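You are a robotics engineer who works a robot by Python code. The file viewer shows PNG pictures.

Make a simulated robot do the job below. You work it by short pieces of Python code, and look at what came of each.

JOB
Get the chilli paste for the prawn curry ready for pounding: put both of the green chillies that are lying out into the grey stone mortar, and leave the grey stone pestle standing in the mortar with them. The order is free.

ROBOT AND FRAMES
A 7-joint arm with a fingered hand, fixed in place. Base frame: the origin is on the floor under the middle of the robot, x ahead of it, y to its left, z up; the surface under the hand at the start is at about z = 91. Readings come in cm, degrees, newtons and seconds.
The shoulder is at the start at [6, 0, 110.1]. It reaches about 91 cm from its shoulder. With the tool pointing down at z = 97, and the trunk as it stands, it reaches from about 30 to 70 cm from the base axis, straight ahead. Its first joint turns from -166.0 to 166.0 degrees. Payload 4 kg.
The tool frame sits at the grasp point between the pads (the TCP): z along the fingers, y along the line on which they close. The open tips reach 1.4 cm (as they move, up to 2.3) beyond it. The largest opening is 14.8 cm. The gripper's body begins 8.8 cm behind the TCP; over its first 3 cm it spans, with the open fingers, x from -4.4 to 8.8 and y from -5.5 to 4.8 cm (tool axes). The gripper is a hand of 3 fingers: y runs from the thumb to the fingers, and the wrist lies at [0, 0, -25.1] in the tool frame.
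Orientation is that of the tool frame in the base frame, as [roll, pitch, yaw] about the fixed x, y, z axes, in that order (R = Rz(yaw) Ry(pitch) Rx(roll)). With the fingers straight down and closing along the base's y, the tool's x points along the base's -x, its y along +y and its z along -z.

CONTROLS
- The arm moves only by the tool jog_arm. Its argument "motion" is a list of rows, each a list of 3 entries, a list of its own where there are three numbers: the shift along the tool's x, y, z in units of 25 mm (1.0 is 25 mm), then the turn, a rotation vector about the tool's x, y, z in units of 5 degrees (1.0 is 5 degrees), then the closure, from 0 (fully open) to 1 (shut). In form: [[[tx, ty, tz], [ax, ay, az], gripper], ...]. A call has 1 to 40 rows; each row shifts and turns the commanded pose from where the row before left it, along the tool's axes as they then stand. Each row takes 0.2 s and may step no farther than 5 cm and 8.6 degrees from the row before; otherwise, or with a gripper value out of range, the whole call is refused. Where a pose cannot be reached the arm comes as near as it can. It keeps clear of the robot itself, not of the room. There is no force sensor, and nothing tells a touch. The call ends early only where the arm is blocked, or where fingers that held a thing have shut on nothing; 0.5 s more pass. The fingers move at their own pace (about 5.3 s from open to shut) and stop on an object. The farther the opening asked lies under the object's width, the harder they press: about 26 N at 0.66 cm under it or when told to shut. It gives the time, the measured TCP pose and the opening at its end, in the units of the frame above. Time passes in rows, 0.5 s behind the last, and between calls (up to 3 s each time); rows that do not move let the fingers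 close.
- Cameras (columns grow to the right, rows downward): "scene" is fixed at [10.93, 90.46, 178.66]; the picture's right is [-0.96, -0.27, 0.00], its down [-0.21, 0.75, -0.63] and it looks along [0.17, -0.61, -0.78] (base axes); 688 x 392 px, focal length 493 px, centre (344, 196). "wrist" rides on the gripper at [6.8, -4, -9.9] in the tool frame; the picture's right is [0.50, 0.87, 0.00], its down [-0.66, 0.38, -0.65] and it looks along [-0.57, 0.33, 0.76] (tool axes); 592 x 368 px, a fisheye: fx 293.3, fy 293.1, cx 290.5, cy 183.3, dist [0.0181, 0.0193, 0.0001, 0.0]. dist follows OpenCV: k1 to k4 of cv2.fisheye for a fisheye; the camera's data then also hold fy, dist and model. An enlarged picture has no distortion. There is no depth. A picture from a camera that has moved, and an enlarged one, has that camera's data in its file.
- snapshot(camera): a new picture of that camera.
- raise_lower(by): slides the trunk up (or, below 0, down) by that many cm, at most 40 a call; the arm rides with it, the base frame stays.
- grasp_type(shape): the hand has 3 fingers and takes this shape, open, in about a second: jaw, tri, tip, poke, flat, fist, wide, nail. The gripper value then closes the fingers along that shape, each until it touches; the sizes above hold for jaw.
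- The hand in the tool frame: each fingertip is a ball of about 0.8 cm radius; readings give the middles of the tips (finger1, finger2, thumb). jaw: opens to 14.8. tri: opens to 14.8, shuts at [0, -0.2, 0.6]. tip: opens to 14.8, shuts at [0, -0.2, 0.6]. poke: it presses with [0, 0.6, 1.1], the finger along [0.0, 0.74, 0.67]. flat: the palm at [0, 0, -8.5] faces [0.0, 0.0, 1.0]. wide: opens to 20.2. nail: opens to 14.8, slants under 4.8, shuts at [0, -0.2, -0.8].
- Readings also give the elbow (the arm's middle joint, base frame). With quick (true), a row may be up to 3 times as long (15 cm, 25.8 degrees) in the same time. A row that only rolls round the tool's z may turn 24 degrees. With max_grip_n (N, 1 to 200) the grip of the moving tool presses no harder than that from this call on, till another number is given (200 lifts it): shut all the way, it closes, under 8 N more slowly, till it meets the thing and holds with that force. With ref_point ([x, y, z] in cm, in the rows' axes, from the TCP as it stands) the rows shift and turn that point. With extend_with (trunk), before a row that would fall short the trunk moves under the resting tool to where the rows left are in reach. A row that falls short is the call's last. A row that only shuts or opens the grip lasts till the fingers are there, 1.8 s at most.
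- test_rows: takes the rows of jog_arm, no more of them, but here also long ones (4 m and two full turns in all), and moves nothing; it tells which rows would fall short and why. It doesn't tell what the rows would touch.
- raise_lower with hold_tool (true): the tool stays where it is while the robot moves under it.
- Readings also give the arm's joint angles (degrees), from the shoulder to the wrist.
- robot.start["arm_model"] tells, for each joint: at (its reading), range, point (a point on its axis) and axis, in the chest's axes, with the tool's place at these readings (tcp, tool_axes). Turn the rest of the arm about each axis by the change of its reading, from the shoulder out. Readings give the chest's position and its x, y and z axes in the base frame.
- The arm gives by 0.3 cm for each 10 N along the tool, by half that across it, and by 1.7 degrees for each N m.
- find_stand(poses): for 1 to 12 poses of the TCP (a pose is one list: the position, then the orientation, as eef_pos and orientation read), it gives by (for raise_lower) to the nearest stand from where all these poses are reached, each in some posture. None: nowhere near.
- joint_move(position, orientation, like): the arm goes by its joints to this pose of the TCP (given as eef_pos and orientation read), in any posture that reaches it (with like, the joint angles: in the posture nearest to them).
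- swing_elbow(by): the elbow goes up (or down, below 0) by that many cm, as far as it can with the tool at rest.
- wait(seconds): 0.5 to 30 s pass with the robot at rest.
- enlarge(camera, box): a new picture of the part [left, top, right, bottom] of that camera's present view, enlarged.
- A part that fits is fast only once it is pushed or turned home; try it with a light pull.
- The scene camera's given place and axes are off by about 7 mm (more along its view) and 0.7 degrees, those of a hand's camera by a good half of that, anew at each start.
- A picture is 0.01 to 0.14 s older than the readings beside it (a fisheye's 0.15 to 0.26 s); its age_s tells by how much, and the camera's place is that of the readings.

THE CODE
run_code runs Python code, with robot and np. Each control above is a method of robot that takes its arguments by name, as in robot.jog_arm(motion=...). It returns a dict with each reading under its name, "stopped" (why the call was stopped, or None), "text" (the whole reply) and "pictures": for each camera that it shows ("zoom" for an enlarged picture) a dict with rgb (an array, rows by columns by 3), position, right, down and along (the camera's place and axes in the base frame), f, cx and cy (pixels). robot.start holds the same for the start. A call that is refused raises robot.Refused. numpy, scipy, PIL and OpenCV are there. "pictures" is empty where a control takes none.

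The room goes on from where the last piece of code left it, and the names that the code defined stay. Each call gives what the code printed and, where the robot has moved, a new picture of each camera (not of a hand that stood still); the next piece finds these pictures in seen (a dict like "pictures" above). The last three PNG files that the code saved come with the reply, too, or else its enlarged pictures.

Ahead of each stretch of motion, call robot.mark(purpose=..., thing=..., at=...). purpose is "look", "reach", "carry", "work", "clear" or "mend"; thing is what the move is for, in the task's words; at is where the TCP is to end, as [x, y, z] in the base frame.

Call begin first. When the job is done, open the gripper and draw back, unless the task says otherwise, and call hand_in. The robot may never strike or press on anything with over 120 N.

Request:
begin()

```text
The code runs in /workdir/runs/start0.
t: 0.0
eef_pos: [32.05, 23.28, 129.67]
orientation: [-179.9, 0.1, -180.0]
width: 14.83
shape: jaw
fingertips: [[7.16, 4.13, 0.58], [-7.17, 4.11, 0.63], [-0.03, -8.2, 0.58]]
joint angles: [-41.0, 1.0, 0.8, 75.8, 0.0, 103.2, -48.2]
elbow: [9.12, 2.97, 143.68]
trunk travel left (down, up): [-53.6, 5.4]
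chest position: [0.08, 0.07, 110.0]
chest axes: [[1.0, 0.0004, 0.0], [-0.0004, 1.0, -0.0001], [0.0, 0.0001, 1.0]]
at 0 s; pictures: scene, wrist
```

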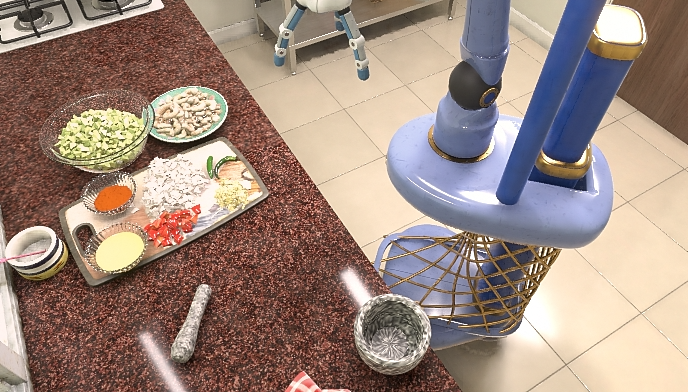

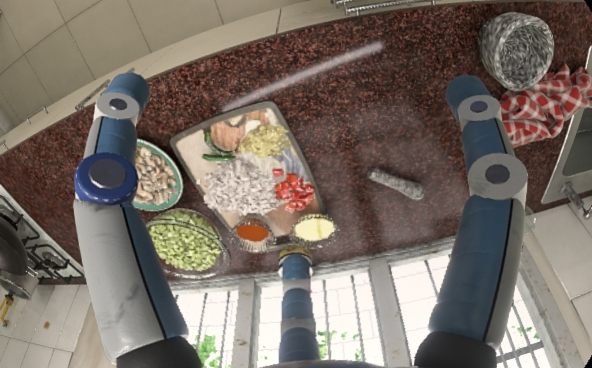

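```python
from PIL import Image
import json
print(robot.start.keys())
print({k:v for k,v in robot.start.items() if k not in ('pictures',)})
for k,p in robot.start['pictures'].items():
    print(k,{a:b for a,b in p.items() if a!='rgb'})
z1=robot.enlarge(camera='scene',box=[180,135,280,205])
z2=robot.enlarge(camera='scene',box=[130,275,260,375])
z3=robot.enlarge(camera='scene',box=[330,280,460,385])
for z in (z1,z2,z3):
    print(z['text']); print({a:(b if a!='rgb' else b.shape) for a,b in z['pictures']['zoom'].items()})
```

```text
dict_keys(['stopped', 'text', 't', 'eef_pos', 'orientation', 'width', 'shape', 'fingertips', 'joint angles', 'elbow', 'trunk travel left (down, up)', 'chest position', 'chest axes', 'pictures', 'arm_model'])
{'stopped': None, 'text': 't: 0.0\neef_pos: [32.05, 23.28, 129.67]\norientation: [-179.9, 0.1, -180.0]\nwidth: 14.83\nshape: jaw\nfingertips: [[7.16, 4.13, 0.58], [-7.17, 4.11, 0.63], [-0.03, -8.2, 0.58]]\njoint angles: [-41.0, 1.0, 0.8, 75.8, 0.0, 103.2, -48.2]\nelbow: [9.12, 2.97, 143.68]\ntrunk travel left (down, up): [-53.6, 5.4]\nchest position: [0.08, 0.07, 110.0]\nchest axes: [[1.0, 0.0004, 0.0], [-0.0004, 1.0, -0.0001], [0.0, 0.0001, 1.0]]', 't': 0.0, 'eef_pos': [32.05, 23.28, 129.67], 'orientation': [-179.9, 0.1, -180.0], 'width': 14.83, 'shape': 'jaw', 'fingertips': [[7.16, 4.13, 0.58], [-7.17, 4.11, 0.63], [-0.03, -8.2, 0.58]], 'joint angles': [-41.0, 1.0, 0.8, 75.8, 0.0, 103.2, -48.2], 'elbow': [9.12, 2.97, 143.68], 'trunk travel left (down, up)': [-53.6, 5.4], 'chest position': [0.08, 0.07, 110.0], 'chest axes': [[1.0, 0.0004, 0.0], [-0.0004, 1.0, -0.0001], [0.0, 0.0001, 1.0]], 'arm_model': {'at': [-40.95, 1.02, 0.84, 75.76, -0.02, 103.22, -48.22], 'range': [[-164.0, 164.0], [-84.0, 118.0], [-147.0, 147.0], [2.0, 147.0], [-164.0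, 164.0], [-115.0, 115.0], [-172.0, 172.0]], 'point': [[6.0, -0.01, -16.17], [6.0, -0.01, 0.02], [6.14, 0.1, 10.12], [9.18, 2.81, 33.61], [16.07, 8.97, 39.53], [32.03, 23.23, 44.56], [32.03, 23.23, 37.56]], 'axis': [[0.0, 0.0001, -1.0], [-0.6554, 0.7552, 0.0001], [0.0135, 0.0116, 0.9998], [-0.6664, 0.7456, 0.0003], [0.7258, 0.6487, 0.2287], [-0.6664, 0.7456, 0.0], [0.0, 0.0001, -1.0]], 'slides': [False, False, False, False, False, False, False], 'tcp': [32.03, 23.23, 19.49], 'tool_axes': [[-1.0, -0.0002, 0.0], [-0.0002, 1.0, 0.0001], [0.0, 0.0001, -1.0]]}}
scene {'position': array([ 10.93,  90.46, 178.66]), 'right': array([-0.9628, -0.2701,  0.    ]), 'down': array([-0.2098,  0.748 , -0.6297]), 'along': array([ 0.1701, -0.6063, -0.7768]), 'f': 493.0, 'cx': 344.0, 'cy': 196.0, 'age_s': 0.052}
wrist {'position': array([ 25.02,  19.28, 139.51]), 'right': array([-5.005e-01,  8.657e-01, -6.000e-04]), 'down': array([0.6558, 0.3797, 0.6525]), 'along': array([ 0.5651,  0.3262, -0.7578]), 'f': 293.3, 'cx': 290.5, 'cy': 183.3, 'fy': 293.1, 'dist': array([0.0181, 0.0193, 0.0001, 0.    ]), 'model': 'fisheye', 'age_s': 0.208}
5.60 times; it has an f, cx and cy of its own
{'position': array([ 10.93,  90.46, 178.66]), 'right': array([-0.9628, -0.2701,  0.    ]), 'down': array([-0.2098,  0.748 , -0.6297]), 'along': array([ 0.1701, -0.6063, -0.7768]), 'f': 2760.9, 'cx': 982.4, 'cy': 341.6, 'age_s': 0.052, 'rgb': (392, 688, 3)}
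3.92 times; it has an f, cx and cy of its own
{'position': array([ 10.93,  90.46, 178.66]), 'right': array([-0.9628, -0.2701,  0.    ]), 'down': array([-0.2098,  0.748 , -0.6297]), 'along': array([ 0.1701, -0.6063, -0.7768]), 'f': 1932.6, 'cx': 928.1, 'cy': -309.7, 'age_s': 0.052, 'rgb': (392, 688, 3)}
3.73 times; it has an f, cx and cy of its own
{'position': array([ 10.93,  90.46, 178.66]), 'right': array([-0.9628, -0.2701,  0.    ]), 'down': array([-0.2098,  0.748 , -0.6297]), 'along': array([ 0.1701, -0.6063, -0.7768]), 'f': 1840.6, 'cx': 153.6, 'cy': -313.6, 'age_s': 0.052, 'rgb': (392, 688, 3)}
at 0 s; pictures: 002_zoom.png, 003_zoom.png, 004_zoom.png
```

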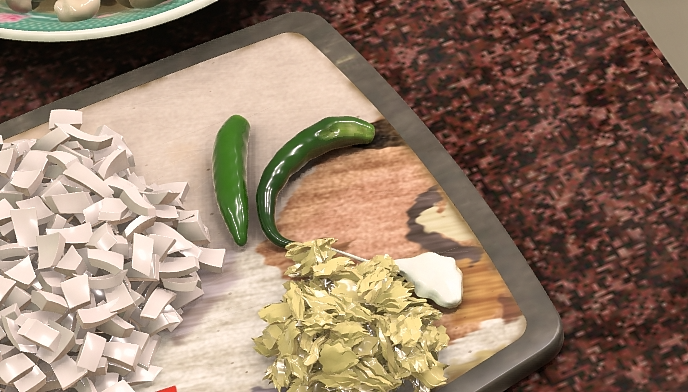

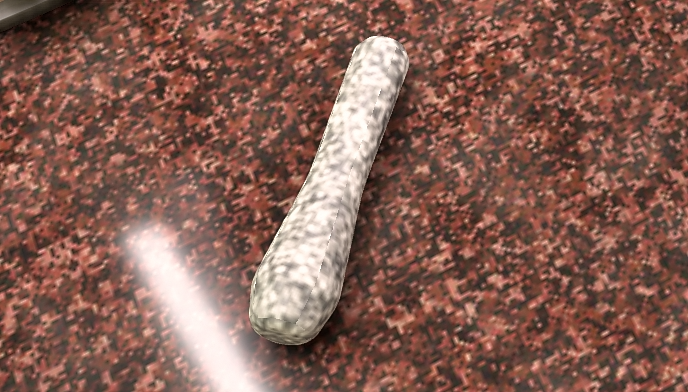

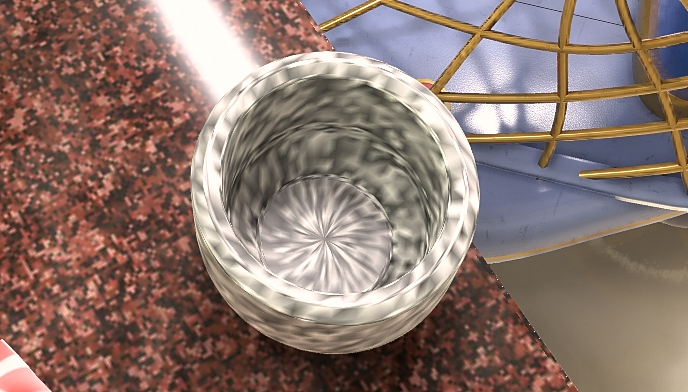

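```python
S1,S2,S3=[z['pictures']['zoom'] for z in (z1,z2,z3)]
w1=robot.enlarge(camera='wrist',box=[180,105,280,175])
w2=robot.enlarge(camera='wrist',box=[350,155,440,215])
w3=robot.enlarge(camera='wrist',box=[465,5,565,100])
W1,W2,W3=[z['pictures']['zoom'] for z in (w1,w2,w3)]
for z in (w1,w2,w3):
    print(z['text']); print({a:(b if a!='rgb' else b.shape) for a,b in z['pictures']['zoom'].items()})
```

```text
5.48 times; it has an f, cx and cy of its own
{'position': array([ 25.02,  19.28, 139.51]), 'right': array([-5.005e-01,  8.657e-01, -6.000e-04]), 'down': array([0.6558, 0.3797, 0.6525]), 'along': array([ 0.5651,  0.3262, -0.7578]), 'f': 1608.1, 'cx': 649.3, 'cy': 548.7, 'age_s': 0.208, 'rgb': (592, 592, 3)}
5.74 times; it has an f, cx and cy of its own
{'position': array([ 25.02,  19.28, 139.51]), 'right': array([-5.005e-01,  8.657e-01, -6.000e-04]), 'down': array([0.6558, 0.3797, 0.6525]), 'along': array([ 0.5651,  0.3262, -0.7578]), 'f': 1683.7, 'cx': -346.2, 'cy': 284.9, 'age_s': 0.208, 'rgb': (592, 592, 3)}
2.42 times; it has an f, cx and cy of its own
{'position': array([ 25.02,  19.28, 139.51]), 'right': array([-5.005e-01,  8.657e-01, -6.000e-04]), 'down': array([0.6558, 0.3797, 0.6525]), 'along': array([ 0.5651,  0.3262, -0.7578]), 'f': 710.5, 'cx': -489.6, 'cy': 764.0, 'age_s': 0.208, 'rgb': (592, 592, 3)}
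at 0 s; pictures: 005_zoom.png, 006_zoom.png, 007_zoom.png
```

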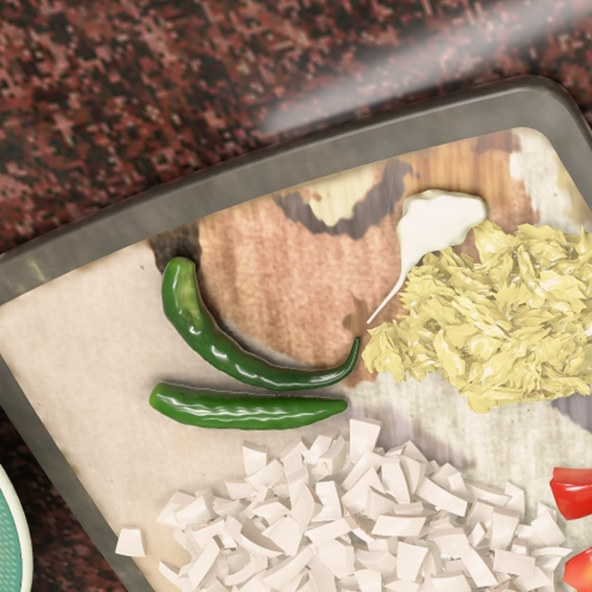

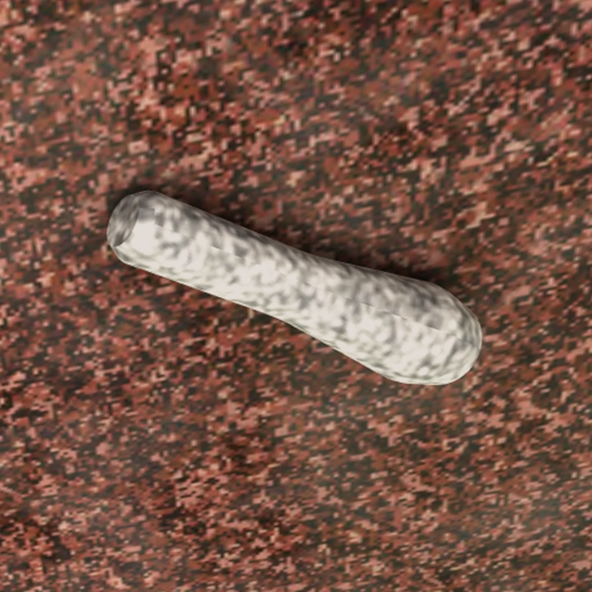

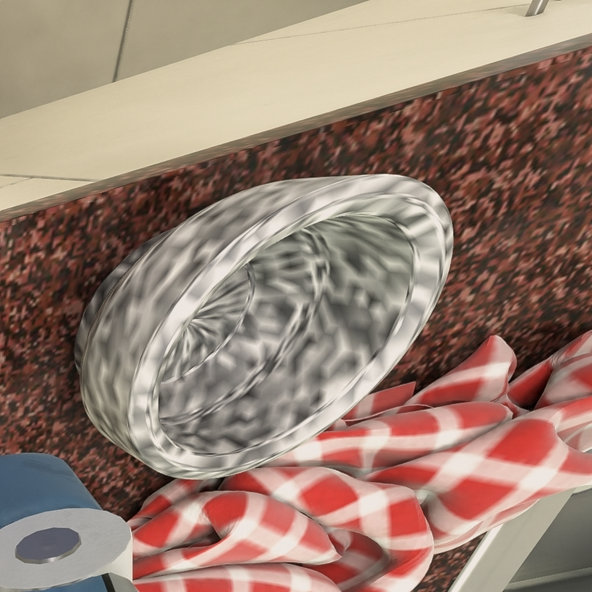

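```python
import cv2
from scipy.spatial.transform import Rotation as Rot
from scipy.optimize import least_squares
np.set_printoptions(precision=2,suppress=True)
def ray(P,u,v):
    if P.get('model')=='fisheye':
        K=np.array([[P['f'],0,P['cx']],[0,P['fy'],P['cy']],[0,0,1]])
        x,y=cv2.fisheye.undistortPoints(np.array([[[u,v]]],float),K,np.array(P['dist'],float))[0,0]
    else:
        x=(u-P['cx'])/P['f'];y=(v-P['cy'])/P['f']
    d=x*np.array(P['right'])+y*np.array(P['down'])+np.array(P['along'])
    return np.array(P['position'],float),d/np.linalg.norm(d)
def onz(P,u,v,z):
    o,d=ray(P,u,v);return o+d*(z-o[2])/d[2]
def proj(P,X):
    X=np.atleast_2d(X)-np.array(P['position'])
    c=np.stack([X@P['right'],X@P['down'],X@P['along']],1)
    if P.get('model')=='fisheye':
        r=np.hypot(c[:,0],c[:,1]);th=np.arctan2(r,c[:,2]);k=P['dist']
        td=th*(1+k[0]*th**2+k[1]*th**4+k[2]*th**6+k[3]*th**8)
        return np.stack([P['cx']+P['f']*td*c[:,0]/r,P['cy']+P['fy']*td*c[:,1]/r],1)
    return np.stack([P['cx']+P['f']*c[:,0]/c[:,2],P['cy']+P['f']*c[:,1]/c[:,2]],1)
def tri(*obs):
    A=np.zeros((3,3));b=np.zeros(3);R=[]
    for P,u,v in obs:
        o,d=ray(P,u,v);M=np.eye(3)-np.outer(d,d);A+=M;b+=M@o;R.append((o,M))
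    X=np.linalg.solve(A,b)
    return X,[round(float(np.linalg.norm(M@(X-o))),2) for o,M in R]
print('straight tip',tri((S1,242,244),(W1,346,405)))
print('straight butt',tri((S1,238,117),(W1,151,395)))
print('curved butt',tri((S1,374,132),(W1,181,259)))
print('garlic tail',tri((S1,333,248),(W1,368,322)))
print('board inner corner',tri((S1,526,328),(W1,540,131)))
print('pestle thin',tri((S2,383,45),(W2,117,222)))
print('pestle thick',tri((S2,283,328),(W2,473,350)))
print('mortar floor c',tri((S3,324,238),(W3,186,326)))
```

```text
straight tip (array([60.21, 26.7 , 92.46]), [0.44, 0.44])
straight butt (array([63.22, 20.43, 92.72]), [0.54, 0.54])
curved butt (array([57.36, 19.52, 92.63]), [0.5, 0.5])
garlic tail (array([56.45, 25.96, 92.6 ]), [0.42, 0.42])
board inner corner (array([47.14, 27.81, 92.72]), [0.44, 0.44])
pestle thin (array([49.63, 52.53, 92.34]), [0.28, 0.28])
pestle thick (array([47.12, 67.21, 93.52]), [0.3, 0.3])
mortar floor c (array([12.63, 54.92, 94.3 ]), [0.12, 0.12])
at 0 s; pictures: none, as the robot has not moved
```

```python
def ortho(P,x0,x1,y0,y1,z,s=40,grid=1):
    # image: up = +x, left = +y
    H=int((x1-x0)*s);W=int((y1-y0)*s)
    r,c=np.mgrid[0:H,0:W]
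    X=np.stack([x1-(r.ravel()+.5)/s,y1-(c.ravel()+.5)/s,np.full(H*W,z)],1)
    uv=proj(P,X).astype(np.float32)
    im=cv2.remap(P['rgb'],uv[:,0].reshape(H,W),uv[:,1].reshape(H,W),cv2.INTER_CUBIC)
    if grid:
        ov=im.copy()
        for x in np.arange(np.ceil(x0/grid)*grid,x1,grid):
            rr=int((x1-x)*s);cv2.line(ov,(0,rr),(W,rr),(0,255,255),1)
        for y in np.arange(np.ceil(y0/grid)*grid,y1,grid):
            cc=int((y1-y)*s);cv2.line(ov,(cc,0),(cc,H),(0,255,255),1)
        im=cv2.addWeighted(im,.75,ov,.25,0)
        for x in np.arange(np.ceil(x0/grid)*grid,x1,grid):
            cv2.putText(im,'%g'%x,(0,int((x1-x)*s)),0,.4,(255,255,0),1)
        for y in np.arange(np.ceil(y0/grid)*grid,y1,grid):
            cv2.putText(im,'%g'%y,(int((y1-y)*s),12),0,.4,(255,255,0),1)
    return im
a=ortho(S1,52,68,15,31,92.6);b=ortho(W1,52,68,15,31,92.6)
Image.fromarray(np.hstack([a,b])).save('o1.png')
SC0=robot.start['pictures']['scene'];WR0=robot.start['pictures']['wrist']
a=ortho(SC0,-10,100,-10,100,91,6,10);b=ortho(WR0,-10,100,-10,100,91,6,10)
Image.fromarray(np.hstack([a,b])).save('o2.png')
zh=robot.enlarge(camera='scene',box=[255,0,395,90])['pictures']['zoom']
Image.fromarray(zh['rgb']).save('hand.png')
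```

```text
at 0 s; pictures: o1.png, o2.png, hand.png
```

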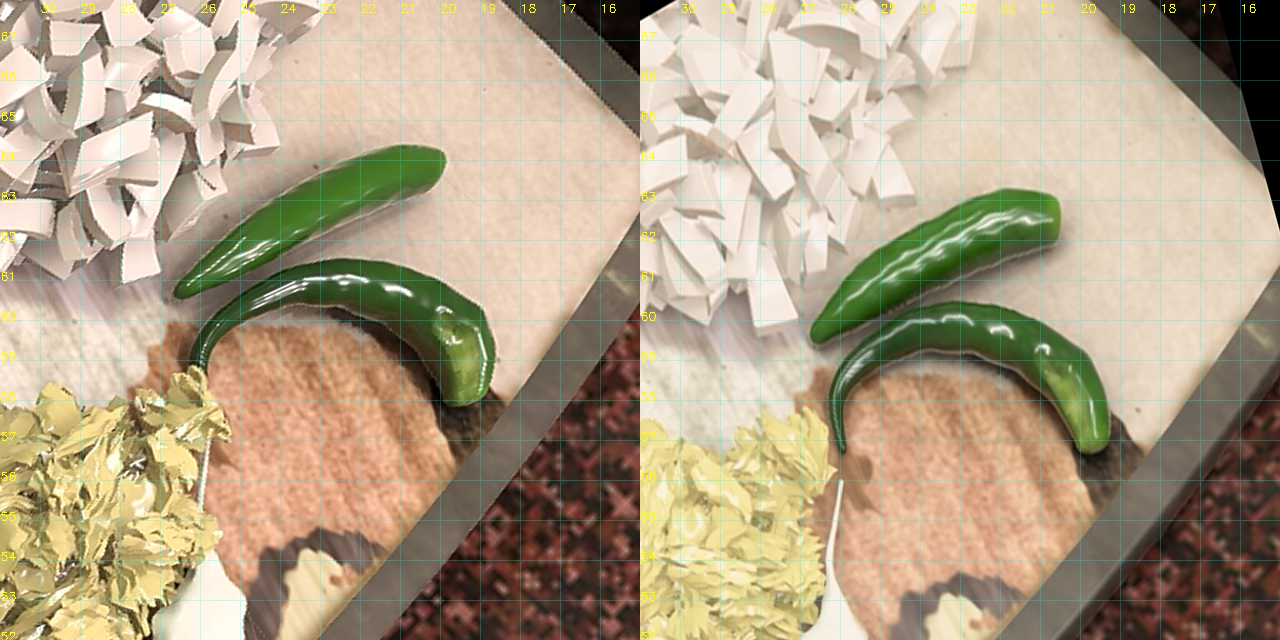

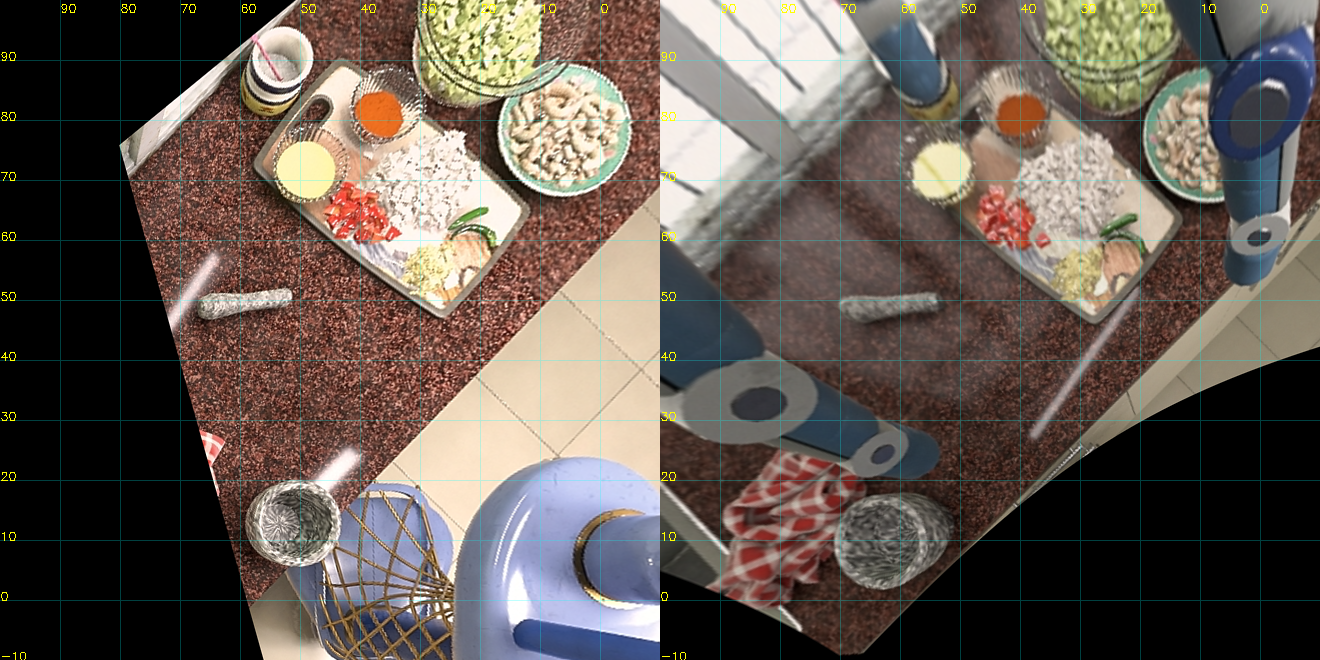

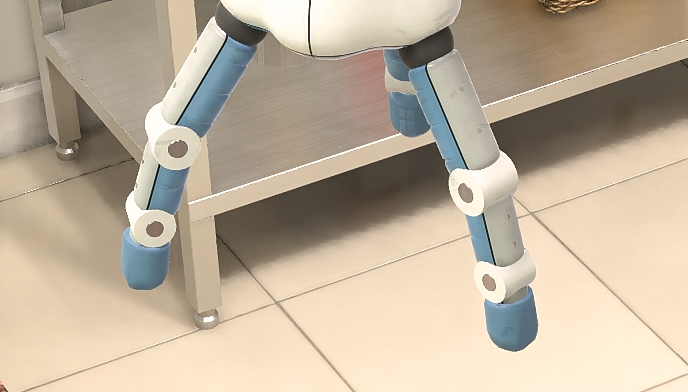

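```python
def Z(cam,box): return robot.enlarge(camera=cam,box=[int(b) for b in box])['pictures']['zoom']
def pose_of(r): return np.array(r['eef_pos'],float),Rot.from_euler('xyz',r['orientation'],degrees=True).as_matrix()
scene_tiles=[]
for (l,t) in [(0,0),(120,0),(0,98),(150,80),(0,196),(150,170),(280,170),(0,294),(150,294),(300,294),(60,140),(150,240),(260,240)]:
    scene_tiles.append(Z('scene',[l,t,l+172,t+98]))
wr0_tiles=[]
for (l,t) in [(130,70),(200,50),(270,30),(340,20),(400,10),(170,110),(240,100),(310,90),(380,80),(180,170),(250,160),(320,160),(380,150)]:
    wr0_tiles.append(Z('wrist',[l,t,l+90,t+90]))
p0,R0=pose_of(robot.start)
tips=np.array(robot.start['fingertips'])@R0.T+p0
print(tips, proj(SC0,tips))
ims=[]
FT=[]
for t in tips:
    u,v=proj(SC0,t)[0]
    P=Z('scene',[u-57,max(0,v-40),u+57,max(0,v-40)+65]);FT.append(P)
    im=P['rgb'].copy();uu,vv=proj(P,t)[0]
    r=P['f']*.8/((t-P['position'])@P['along'])
    cv2.circle(im,(int(uu),int(vv)),int(r),(255,0,0),1);print(uu,vv,r)
    ims.append(im[:,int(uu)-110:int(uu)+110])
Image.fromarray(np.hstack(ims)).resize((1320,784)).save('tips.png')
```

```text
[[ 24.89  27.41 129.07]
 [ 39.22  27.39 129.05]
 [ 32.08  15.08 129.1 ]] [[366.36  78.46]
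 [282.35  63.86]
 [343.98  29.69]]
346.14391397613156 244.01203944814176 30.062224183969402
346.0901956874994 246.3321338905622 29.15250311239139
349.87257955945284 178.98203937984124 27.092775265146
at 0 s; pictures: tips.png
```

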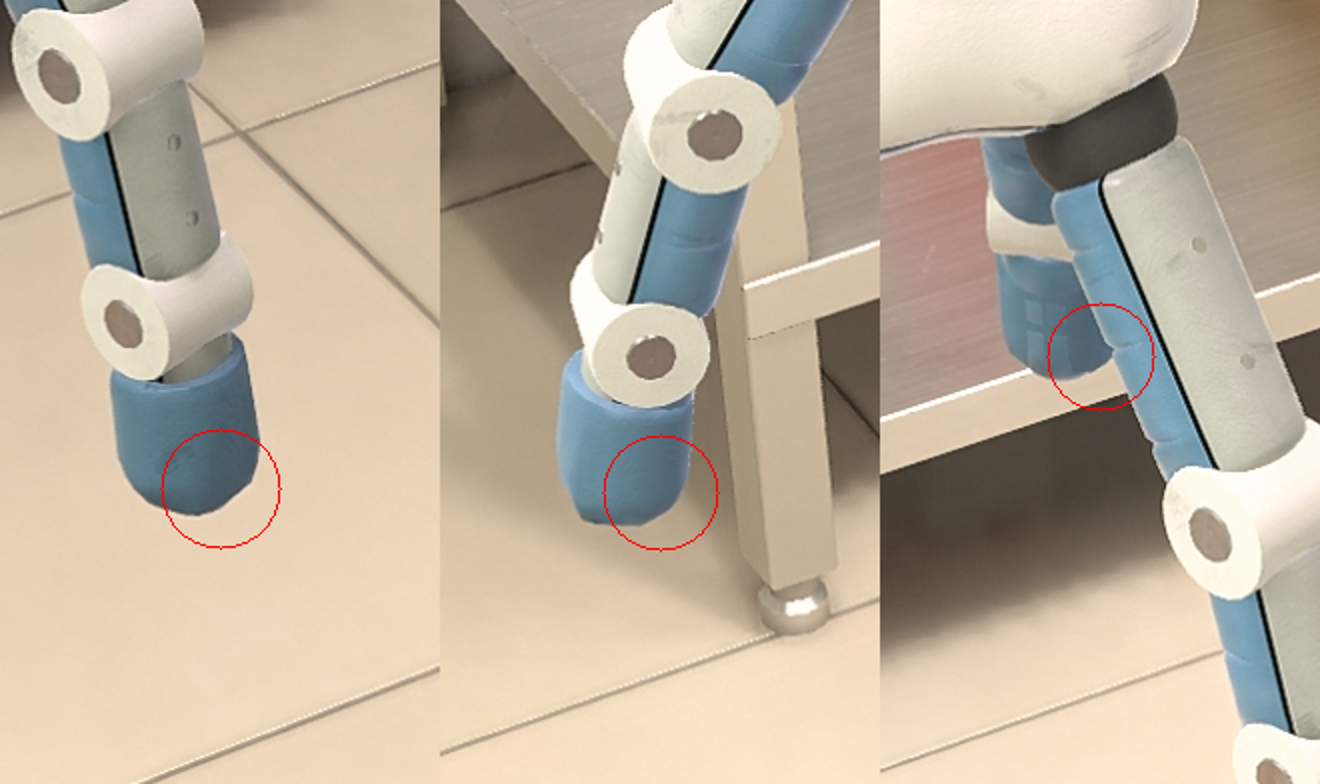

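```python
from scipy.spatial.transform import Slerp
from scipy.interpolate import CubicSpline, PchipInterpolator
def Rdown(psi):
    a=np.radians(psi);y=np.array([np.cos(a),np.sin(a),0]);z=np.array([0,0,-1.]);return np.stack([np.cross(y,z),y,z],1)
def eul(R): return Rot.from_matrix(R).as_euler('xyz',degrees=True)
CMD={'p':np.array([32.06,23.28,129.62]),'R':Rdown(90),'g':0.0}
def rows_from(poses,start=None):
    p,R=(CMD['p'],CMD['R']) if start is None else start
    rows=[]
    for q,Q,g in poses:
        t=R.T@(q-p)/2.5;a=Rot.from_matrix(R.T@Q).as_rotvec(degrees=True)/5
        rows.append([[float(x) for x in t],[float(x) for x in a],float(g)]);p,R=q,Q
    return rows
def ease(n):
    t=np.arange(1,n+1)/n;return t*t*(3-2*t)
def bez(pts,s):
    P=[np.array(p,float) for p in pts]
    while len(P)>1: P=[a*(1-s)+b*s for a,b in zip(P[:-1],P[1:])]
    return P[0]
def path(ctrl,R1,g,n,start=None):
    p,R=(CMD['p'],CMD['R']) if start is None else start
    pts=[p]+list(ctrl);ss=np.linspace(0,1,200);C=np.array([bez(pts,s) for s in ss])
    L=np.r_[0,np.cumsum(np.linalg.norm(np.diff(C,axis=0),axis=1))]+ss*1e-6;L/=L[-1]
    sl=Slerp([0,1],Rot.from_matrix([R,R1]))
    return [(bez(pts,np.interp(e,L,ss)),sl(min(e,1)).as_matrix(),g) for e in ease(n)]
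LOG=[]
def go(poses,**kw):
    rows=rows_from(poses)
    r=robot.jog_arm(motion=rows,**kw)
    CMD['p'],CMD['R'],CMD['g']=poses[-1];LOG.append(r)
    print(r['text']);print('stopped',r['stopped'],'cmd',CMD['p'],eul(CMD['R']))
    return r
def stats(poses,start=None):
    rows=rows_from(poses,start);print(len(rows),'rows; max step',max(np.linalg.norm(r[0])*2.5 for r in rows),'max turn',max(np.linalg.norm(r[1])*5 for r in rows))
    return rows
G=lambda w:1-w/14.8
P1=path([[54,20.8,120],[58.5,20.2,100.5]],Rdown(65),G(3.8),20)
print(robot.test_rows(motion=stats(P1))['text'])
```

```text
20 rows; max step 3.0665037525360095 max turn 1.8687500000000066
every row is in reach
fingertips at the last pose, as now bent (base frame): [[53.8, 26.9, 99.8], [66.6, 20.9, 99.8], [55.0, 12.7, 99.8]]
at 0 s; pictures: scene, wrist
```

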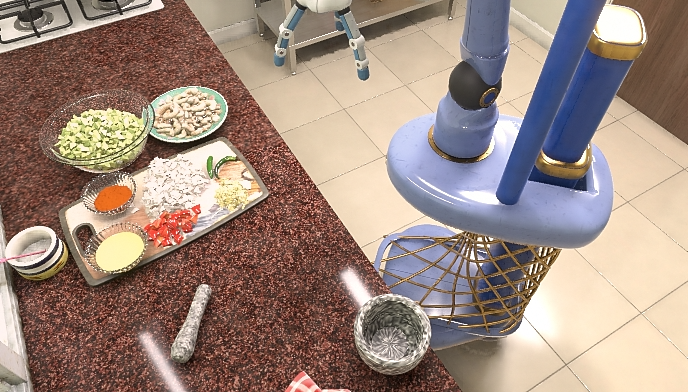

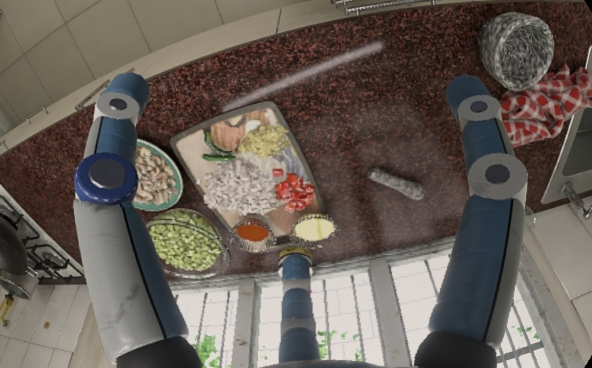

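```python
WF0=[Z('wrist',[80,60,170,150]),Z('wrist',[255,235,335,315]),Z('wrist',[430,60,520,150])]
SM=Z('scene',[335,288,450,380])
robot.mark(purpose='reach',thing='curved green chilli',at=[58.5,20.2,93.4])
r1=go(P1)
```

```text
t: 4.5
eef_pos: [58.37, 20.17, 100.35]
orientation: [-179.7, -0.1, 155.0]
width: 3.8
shape: jaw
fingertips: [[2.36, 1.22, 0.6], [-2.27, 1.25, 0.62], [0.04, -2.71, 0.6]]
joint angles: [-26.2, 40.8, -8.8, 69.7, 6.0, 70.1, -47.7]
elbow: [28.42, 10.49, 133.11]
joints allow a turn about the tool's z of: [240.0, -140.0]
trunk travel left (down, up): [-53.6, 5.4]
chest position: [0.08, 0.08, 109.98]
chest axes: [[1.0, 0.0, 0.0], [0.0, 1.0, -0.0001], [0.0, 0.0001, 1.0]]
stopped None cmd [ 58.5  20.2 100.5] [180.   0. 155.]
at 4 s; pictures: scene, wrist, 041_zoom.png, 042_zoom.png, 043_zoom.png
```

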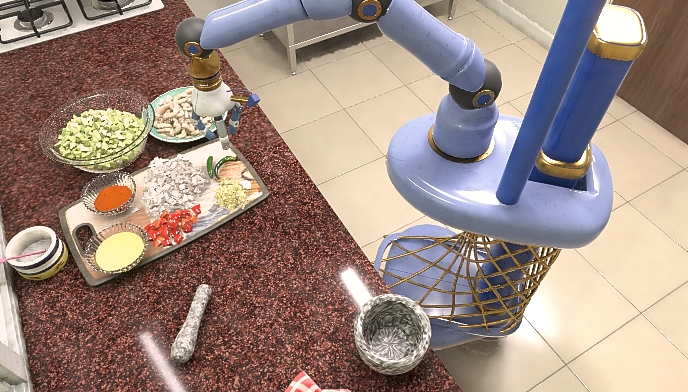

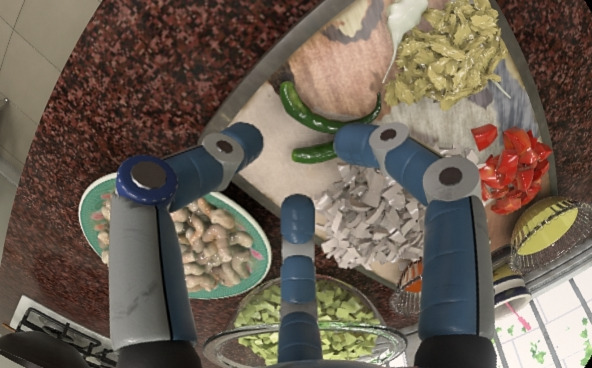

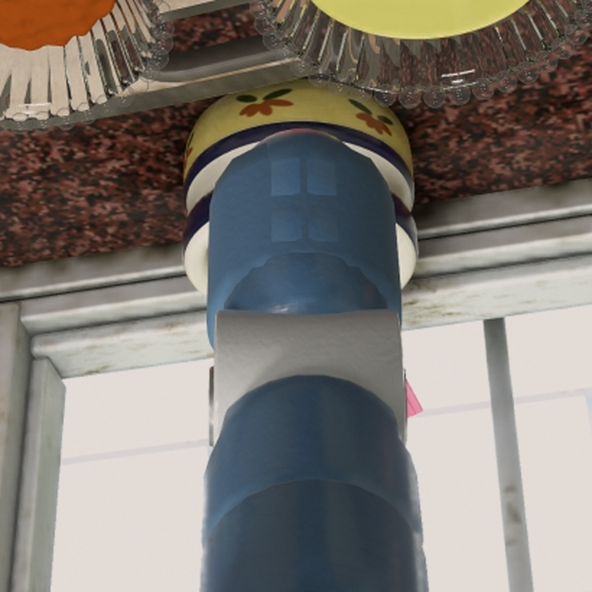

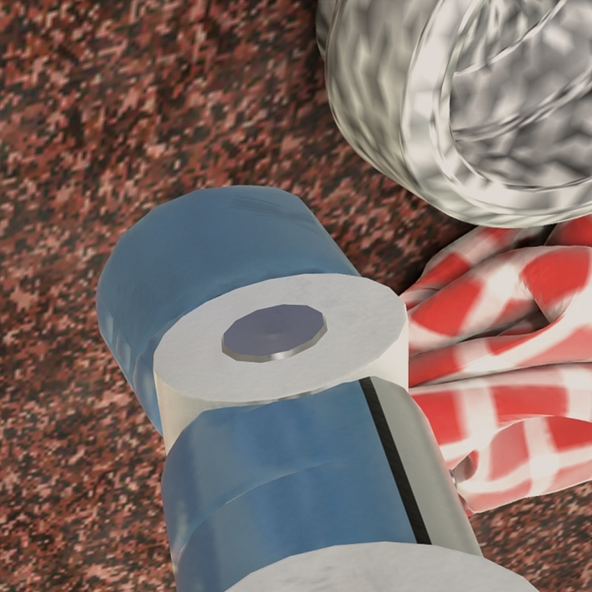

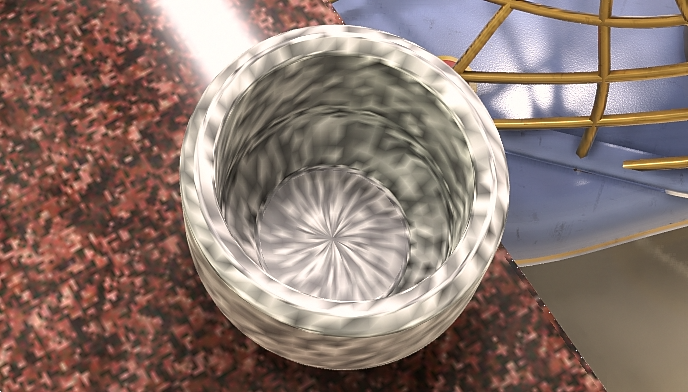

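```python
WR1=seen['wrist'];SC1=seen['scene']
wr1_tiles=[]
for (l,t) in [(90,0),(170,0),(250,0),(330,0),(410,0),(70,80),(150,60),(230,60),(310,60),(390,70),(470,110),(310,160),(380,190),(150,200),(240,270)]:
    wr1_tiles.append(Z('wrist',[l,t,l+98,t+98]))
WF1=[Z('wrist',[185,105,275,195]),Z('wrist',[255,180,340,265]),Z('wrist',[325,100,415,190])]
SH1=Z('scene',[160,90,275,156])
SH1b=Z('scene',[160,122,275,188])
WC1=Z('wrist',[265,60,395,190])
print(WC1['position'],WC1['right'],WC1['along'],WR1['position'])
```

```text
[ 50.44  19.38 110.33] [-0.09  1.   -0.  ] [ 0.65  0.06 -0.76] [ 50.44  19.38 110.33]
at 4 s; pictures: 064_zoom.png, 065_zoom.png, 066_zoom.png
```

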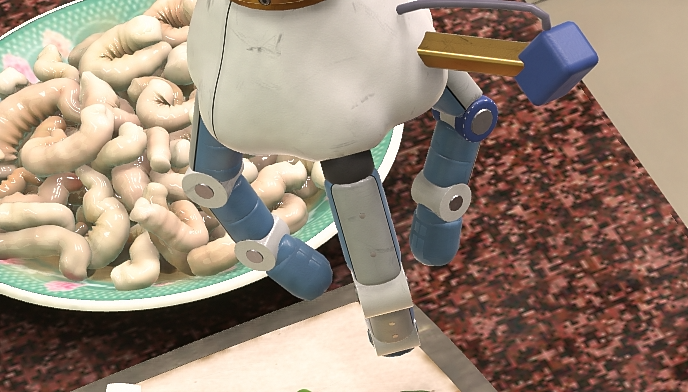

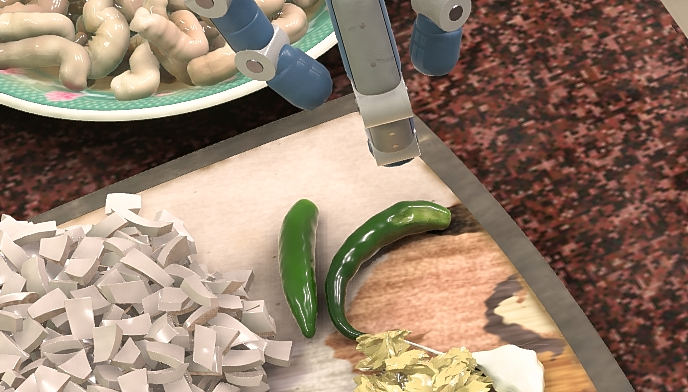

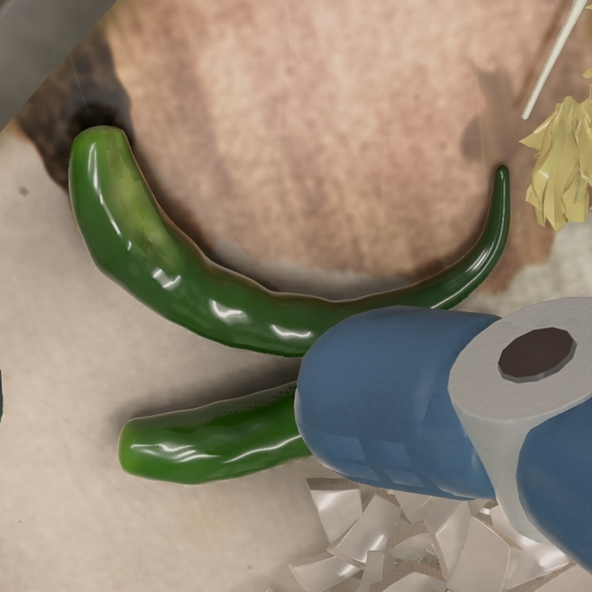

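```python
def ortho_raw(P,x0,x1,y0,y1,z,s):
    H=int(round((x1-x0)*s));W=int(round((y1-y0)*s))
    r,c=np.mgrid[0:H,0:W]
    X=np.stack([x1-(r.ravel()+.5)/s,y1-(c.ravel()+.5)/s,np.full(H*W,z)],1)
    uv=proj(P,X).astype(np.float32);h,w=P['rgb'].shape[:2]
    front=((X-P['position'])@P['along'])>1
    m=(front&(uv[:,0]>2)&(uv[:,0]<w-3)&(uv[:,1]>2)&(uv[:,1]<h-3)).reshape(H,W)
    uv[~front]=-10
    im=cv2.remap(P['rgb'],uv[:,0].reshape(H,W)-.5,uv[:,1].reshape(H,W)-.5,cv2.INTER_LINEAR)
    return im,m
def mosaic(tiles,box,z,s):
    out=None
    for P in tiles:
        im,m=ortho_raw(P,*box,z,s)
        g=cv2.cvtColor(im,cv2.COLOR_RGB2GRAY).astype(np.float32);mf=m.astype(np.float32)
        bl=cv2.GaussianBlur(g*mf,(0,0),s*.6)/np.maximum(cv2.GaussianBlur(mf,(0,0),s*.6),1e-3)
        g=(g-bl)/np.maximum(bl,10)
        if out is None: out=np.zeros_like(g);M=np.zeros_like(m)
        n=m&~M;out[n]=g[n];M|=m
    return cv2.GaussianBlur(out,(0,0),1.0),M
def match(A,B,box,z,s,half=1.5,srch=2.2,step=2.,thr=.6):
    (a,ma),(b,mb)=A,B;x0,x1,y0,y1=box;h=int(half*s);S=int(srch*s);res=[]
    for r in range(h+S,a.shape[0]-h-S,int(step*s)):
        for c in range(h+S,a.shape[1]-h-S,int(step*s)):
            if not ma[r-h:r+h+1,c-h:c+h+1].all() or not mb[r-h:r+h+1,c-h:c+h+1].all(): continue
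            t=a[r-h:r+h+1,c-h:c+h+1]
            if t.std()<.008: continue
            n=cv2.matchTemplate(b[r-h-S:r+h+S+1,c-h-S:c+h+S+1],t,cv2.TM_CCOEFF_NORMED)
            i,j=np.unravel_index(n.argmax(),n.shape)
            if n[i,j]<thr or i in(0,2*S) or j in (0,2*S): continue
            n2=n.copy();k=int(.35*s);n2[max(0,i-k):i+k+1,max(0,j-k):j+k+1]=0
            if n2.max()>.75*n[i,j]: continue
            di=.5*(n[i-1,j]-n[i+1,j])/(n[i-1,j]-2*n[i,j]+n[i+1,j]);dj=.5*(n[i,j-1]-n[i,j+1])/(n[i,j-1]-2*n[i,j]+n[i,j+1])
            f=lambda rr,cc:[x1-(rr+.5)/s,y1-(cc+.5)/s,z]
            res.append((f(r,c),f(r+i+di-S,c+j+dj-S)))
    return np.array(res)
box=(5,80,-5,75);s=16
Ms=mosaic(scene_tiles,box,91,s);M0=mosaic(wr0_tiles,box,91,s);M1=mosaic(wr1_tiles,box,91,s)
m_s0=match(Ms,M0,box,91,s);m_s1=match(Ms,M1,box,91,s,step=1.2);m_01=match(M0,M1,box,91,s,step=1.2)
for m in (m_s0,m_s1,m_01):
    print(len(m),np.median(m[:,1]-m[:,0],0),m[:,0].min(0),m[:,0].max(0))
ims=[]
for Ws,r in ((WF0,robot.start),(WF1,r1)):
    p,R=pose_of(r);tp=np.array(r['fingertips'])@R.T+p;row=[]
    for P,t in zip(Ws,tp[::-1]):
        im=P['rgb'].copy();d=t-P['position'];d/=np.linalg.norm(d);e1=np.cross(d,[0,0,1]);e1/=np.linalg.norm(e1);e2=np.cross(d,e1)
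        c=proj(P,[t+.8*(np.cos(a)*e1+np.sin(a)*e2) for a in np.linspace(0,6.283,40)])
        cv2.polylines(im,[c.astype(np.int32)],True,(255,0,0),1);row.append(im);print(proj(P,t))
    ims.append(np.hstack(row))
Image.fromarray(np.vstack(ims)).save('wtips.png')
```

```text
416 [-0.64  0.38  0.  ] [16.28  5.28 91.  ] [76.28 71.28 91.  ]
120 [-0.9   0.76  0.  ] [53.72  0.03 91.  ] [66.78 40.41 91.  ]
135 [0.31 0.15 0.  ] [51.34  5.97 91.  ] [76.28 51.09 91.  ]
[[287.74 260.28]]
[[255.2  234.31]]
[[184.5  270.07]]
[[364.71 239.35]]
[[253.75 169.62]]
[[126.19 273.12]]
at 4 s; pictures: wtips.png
```

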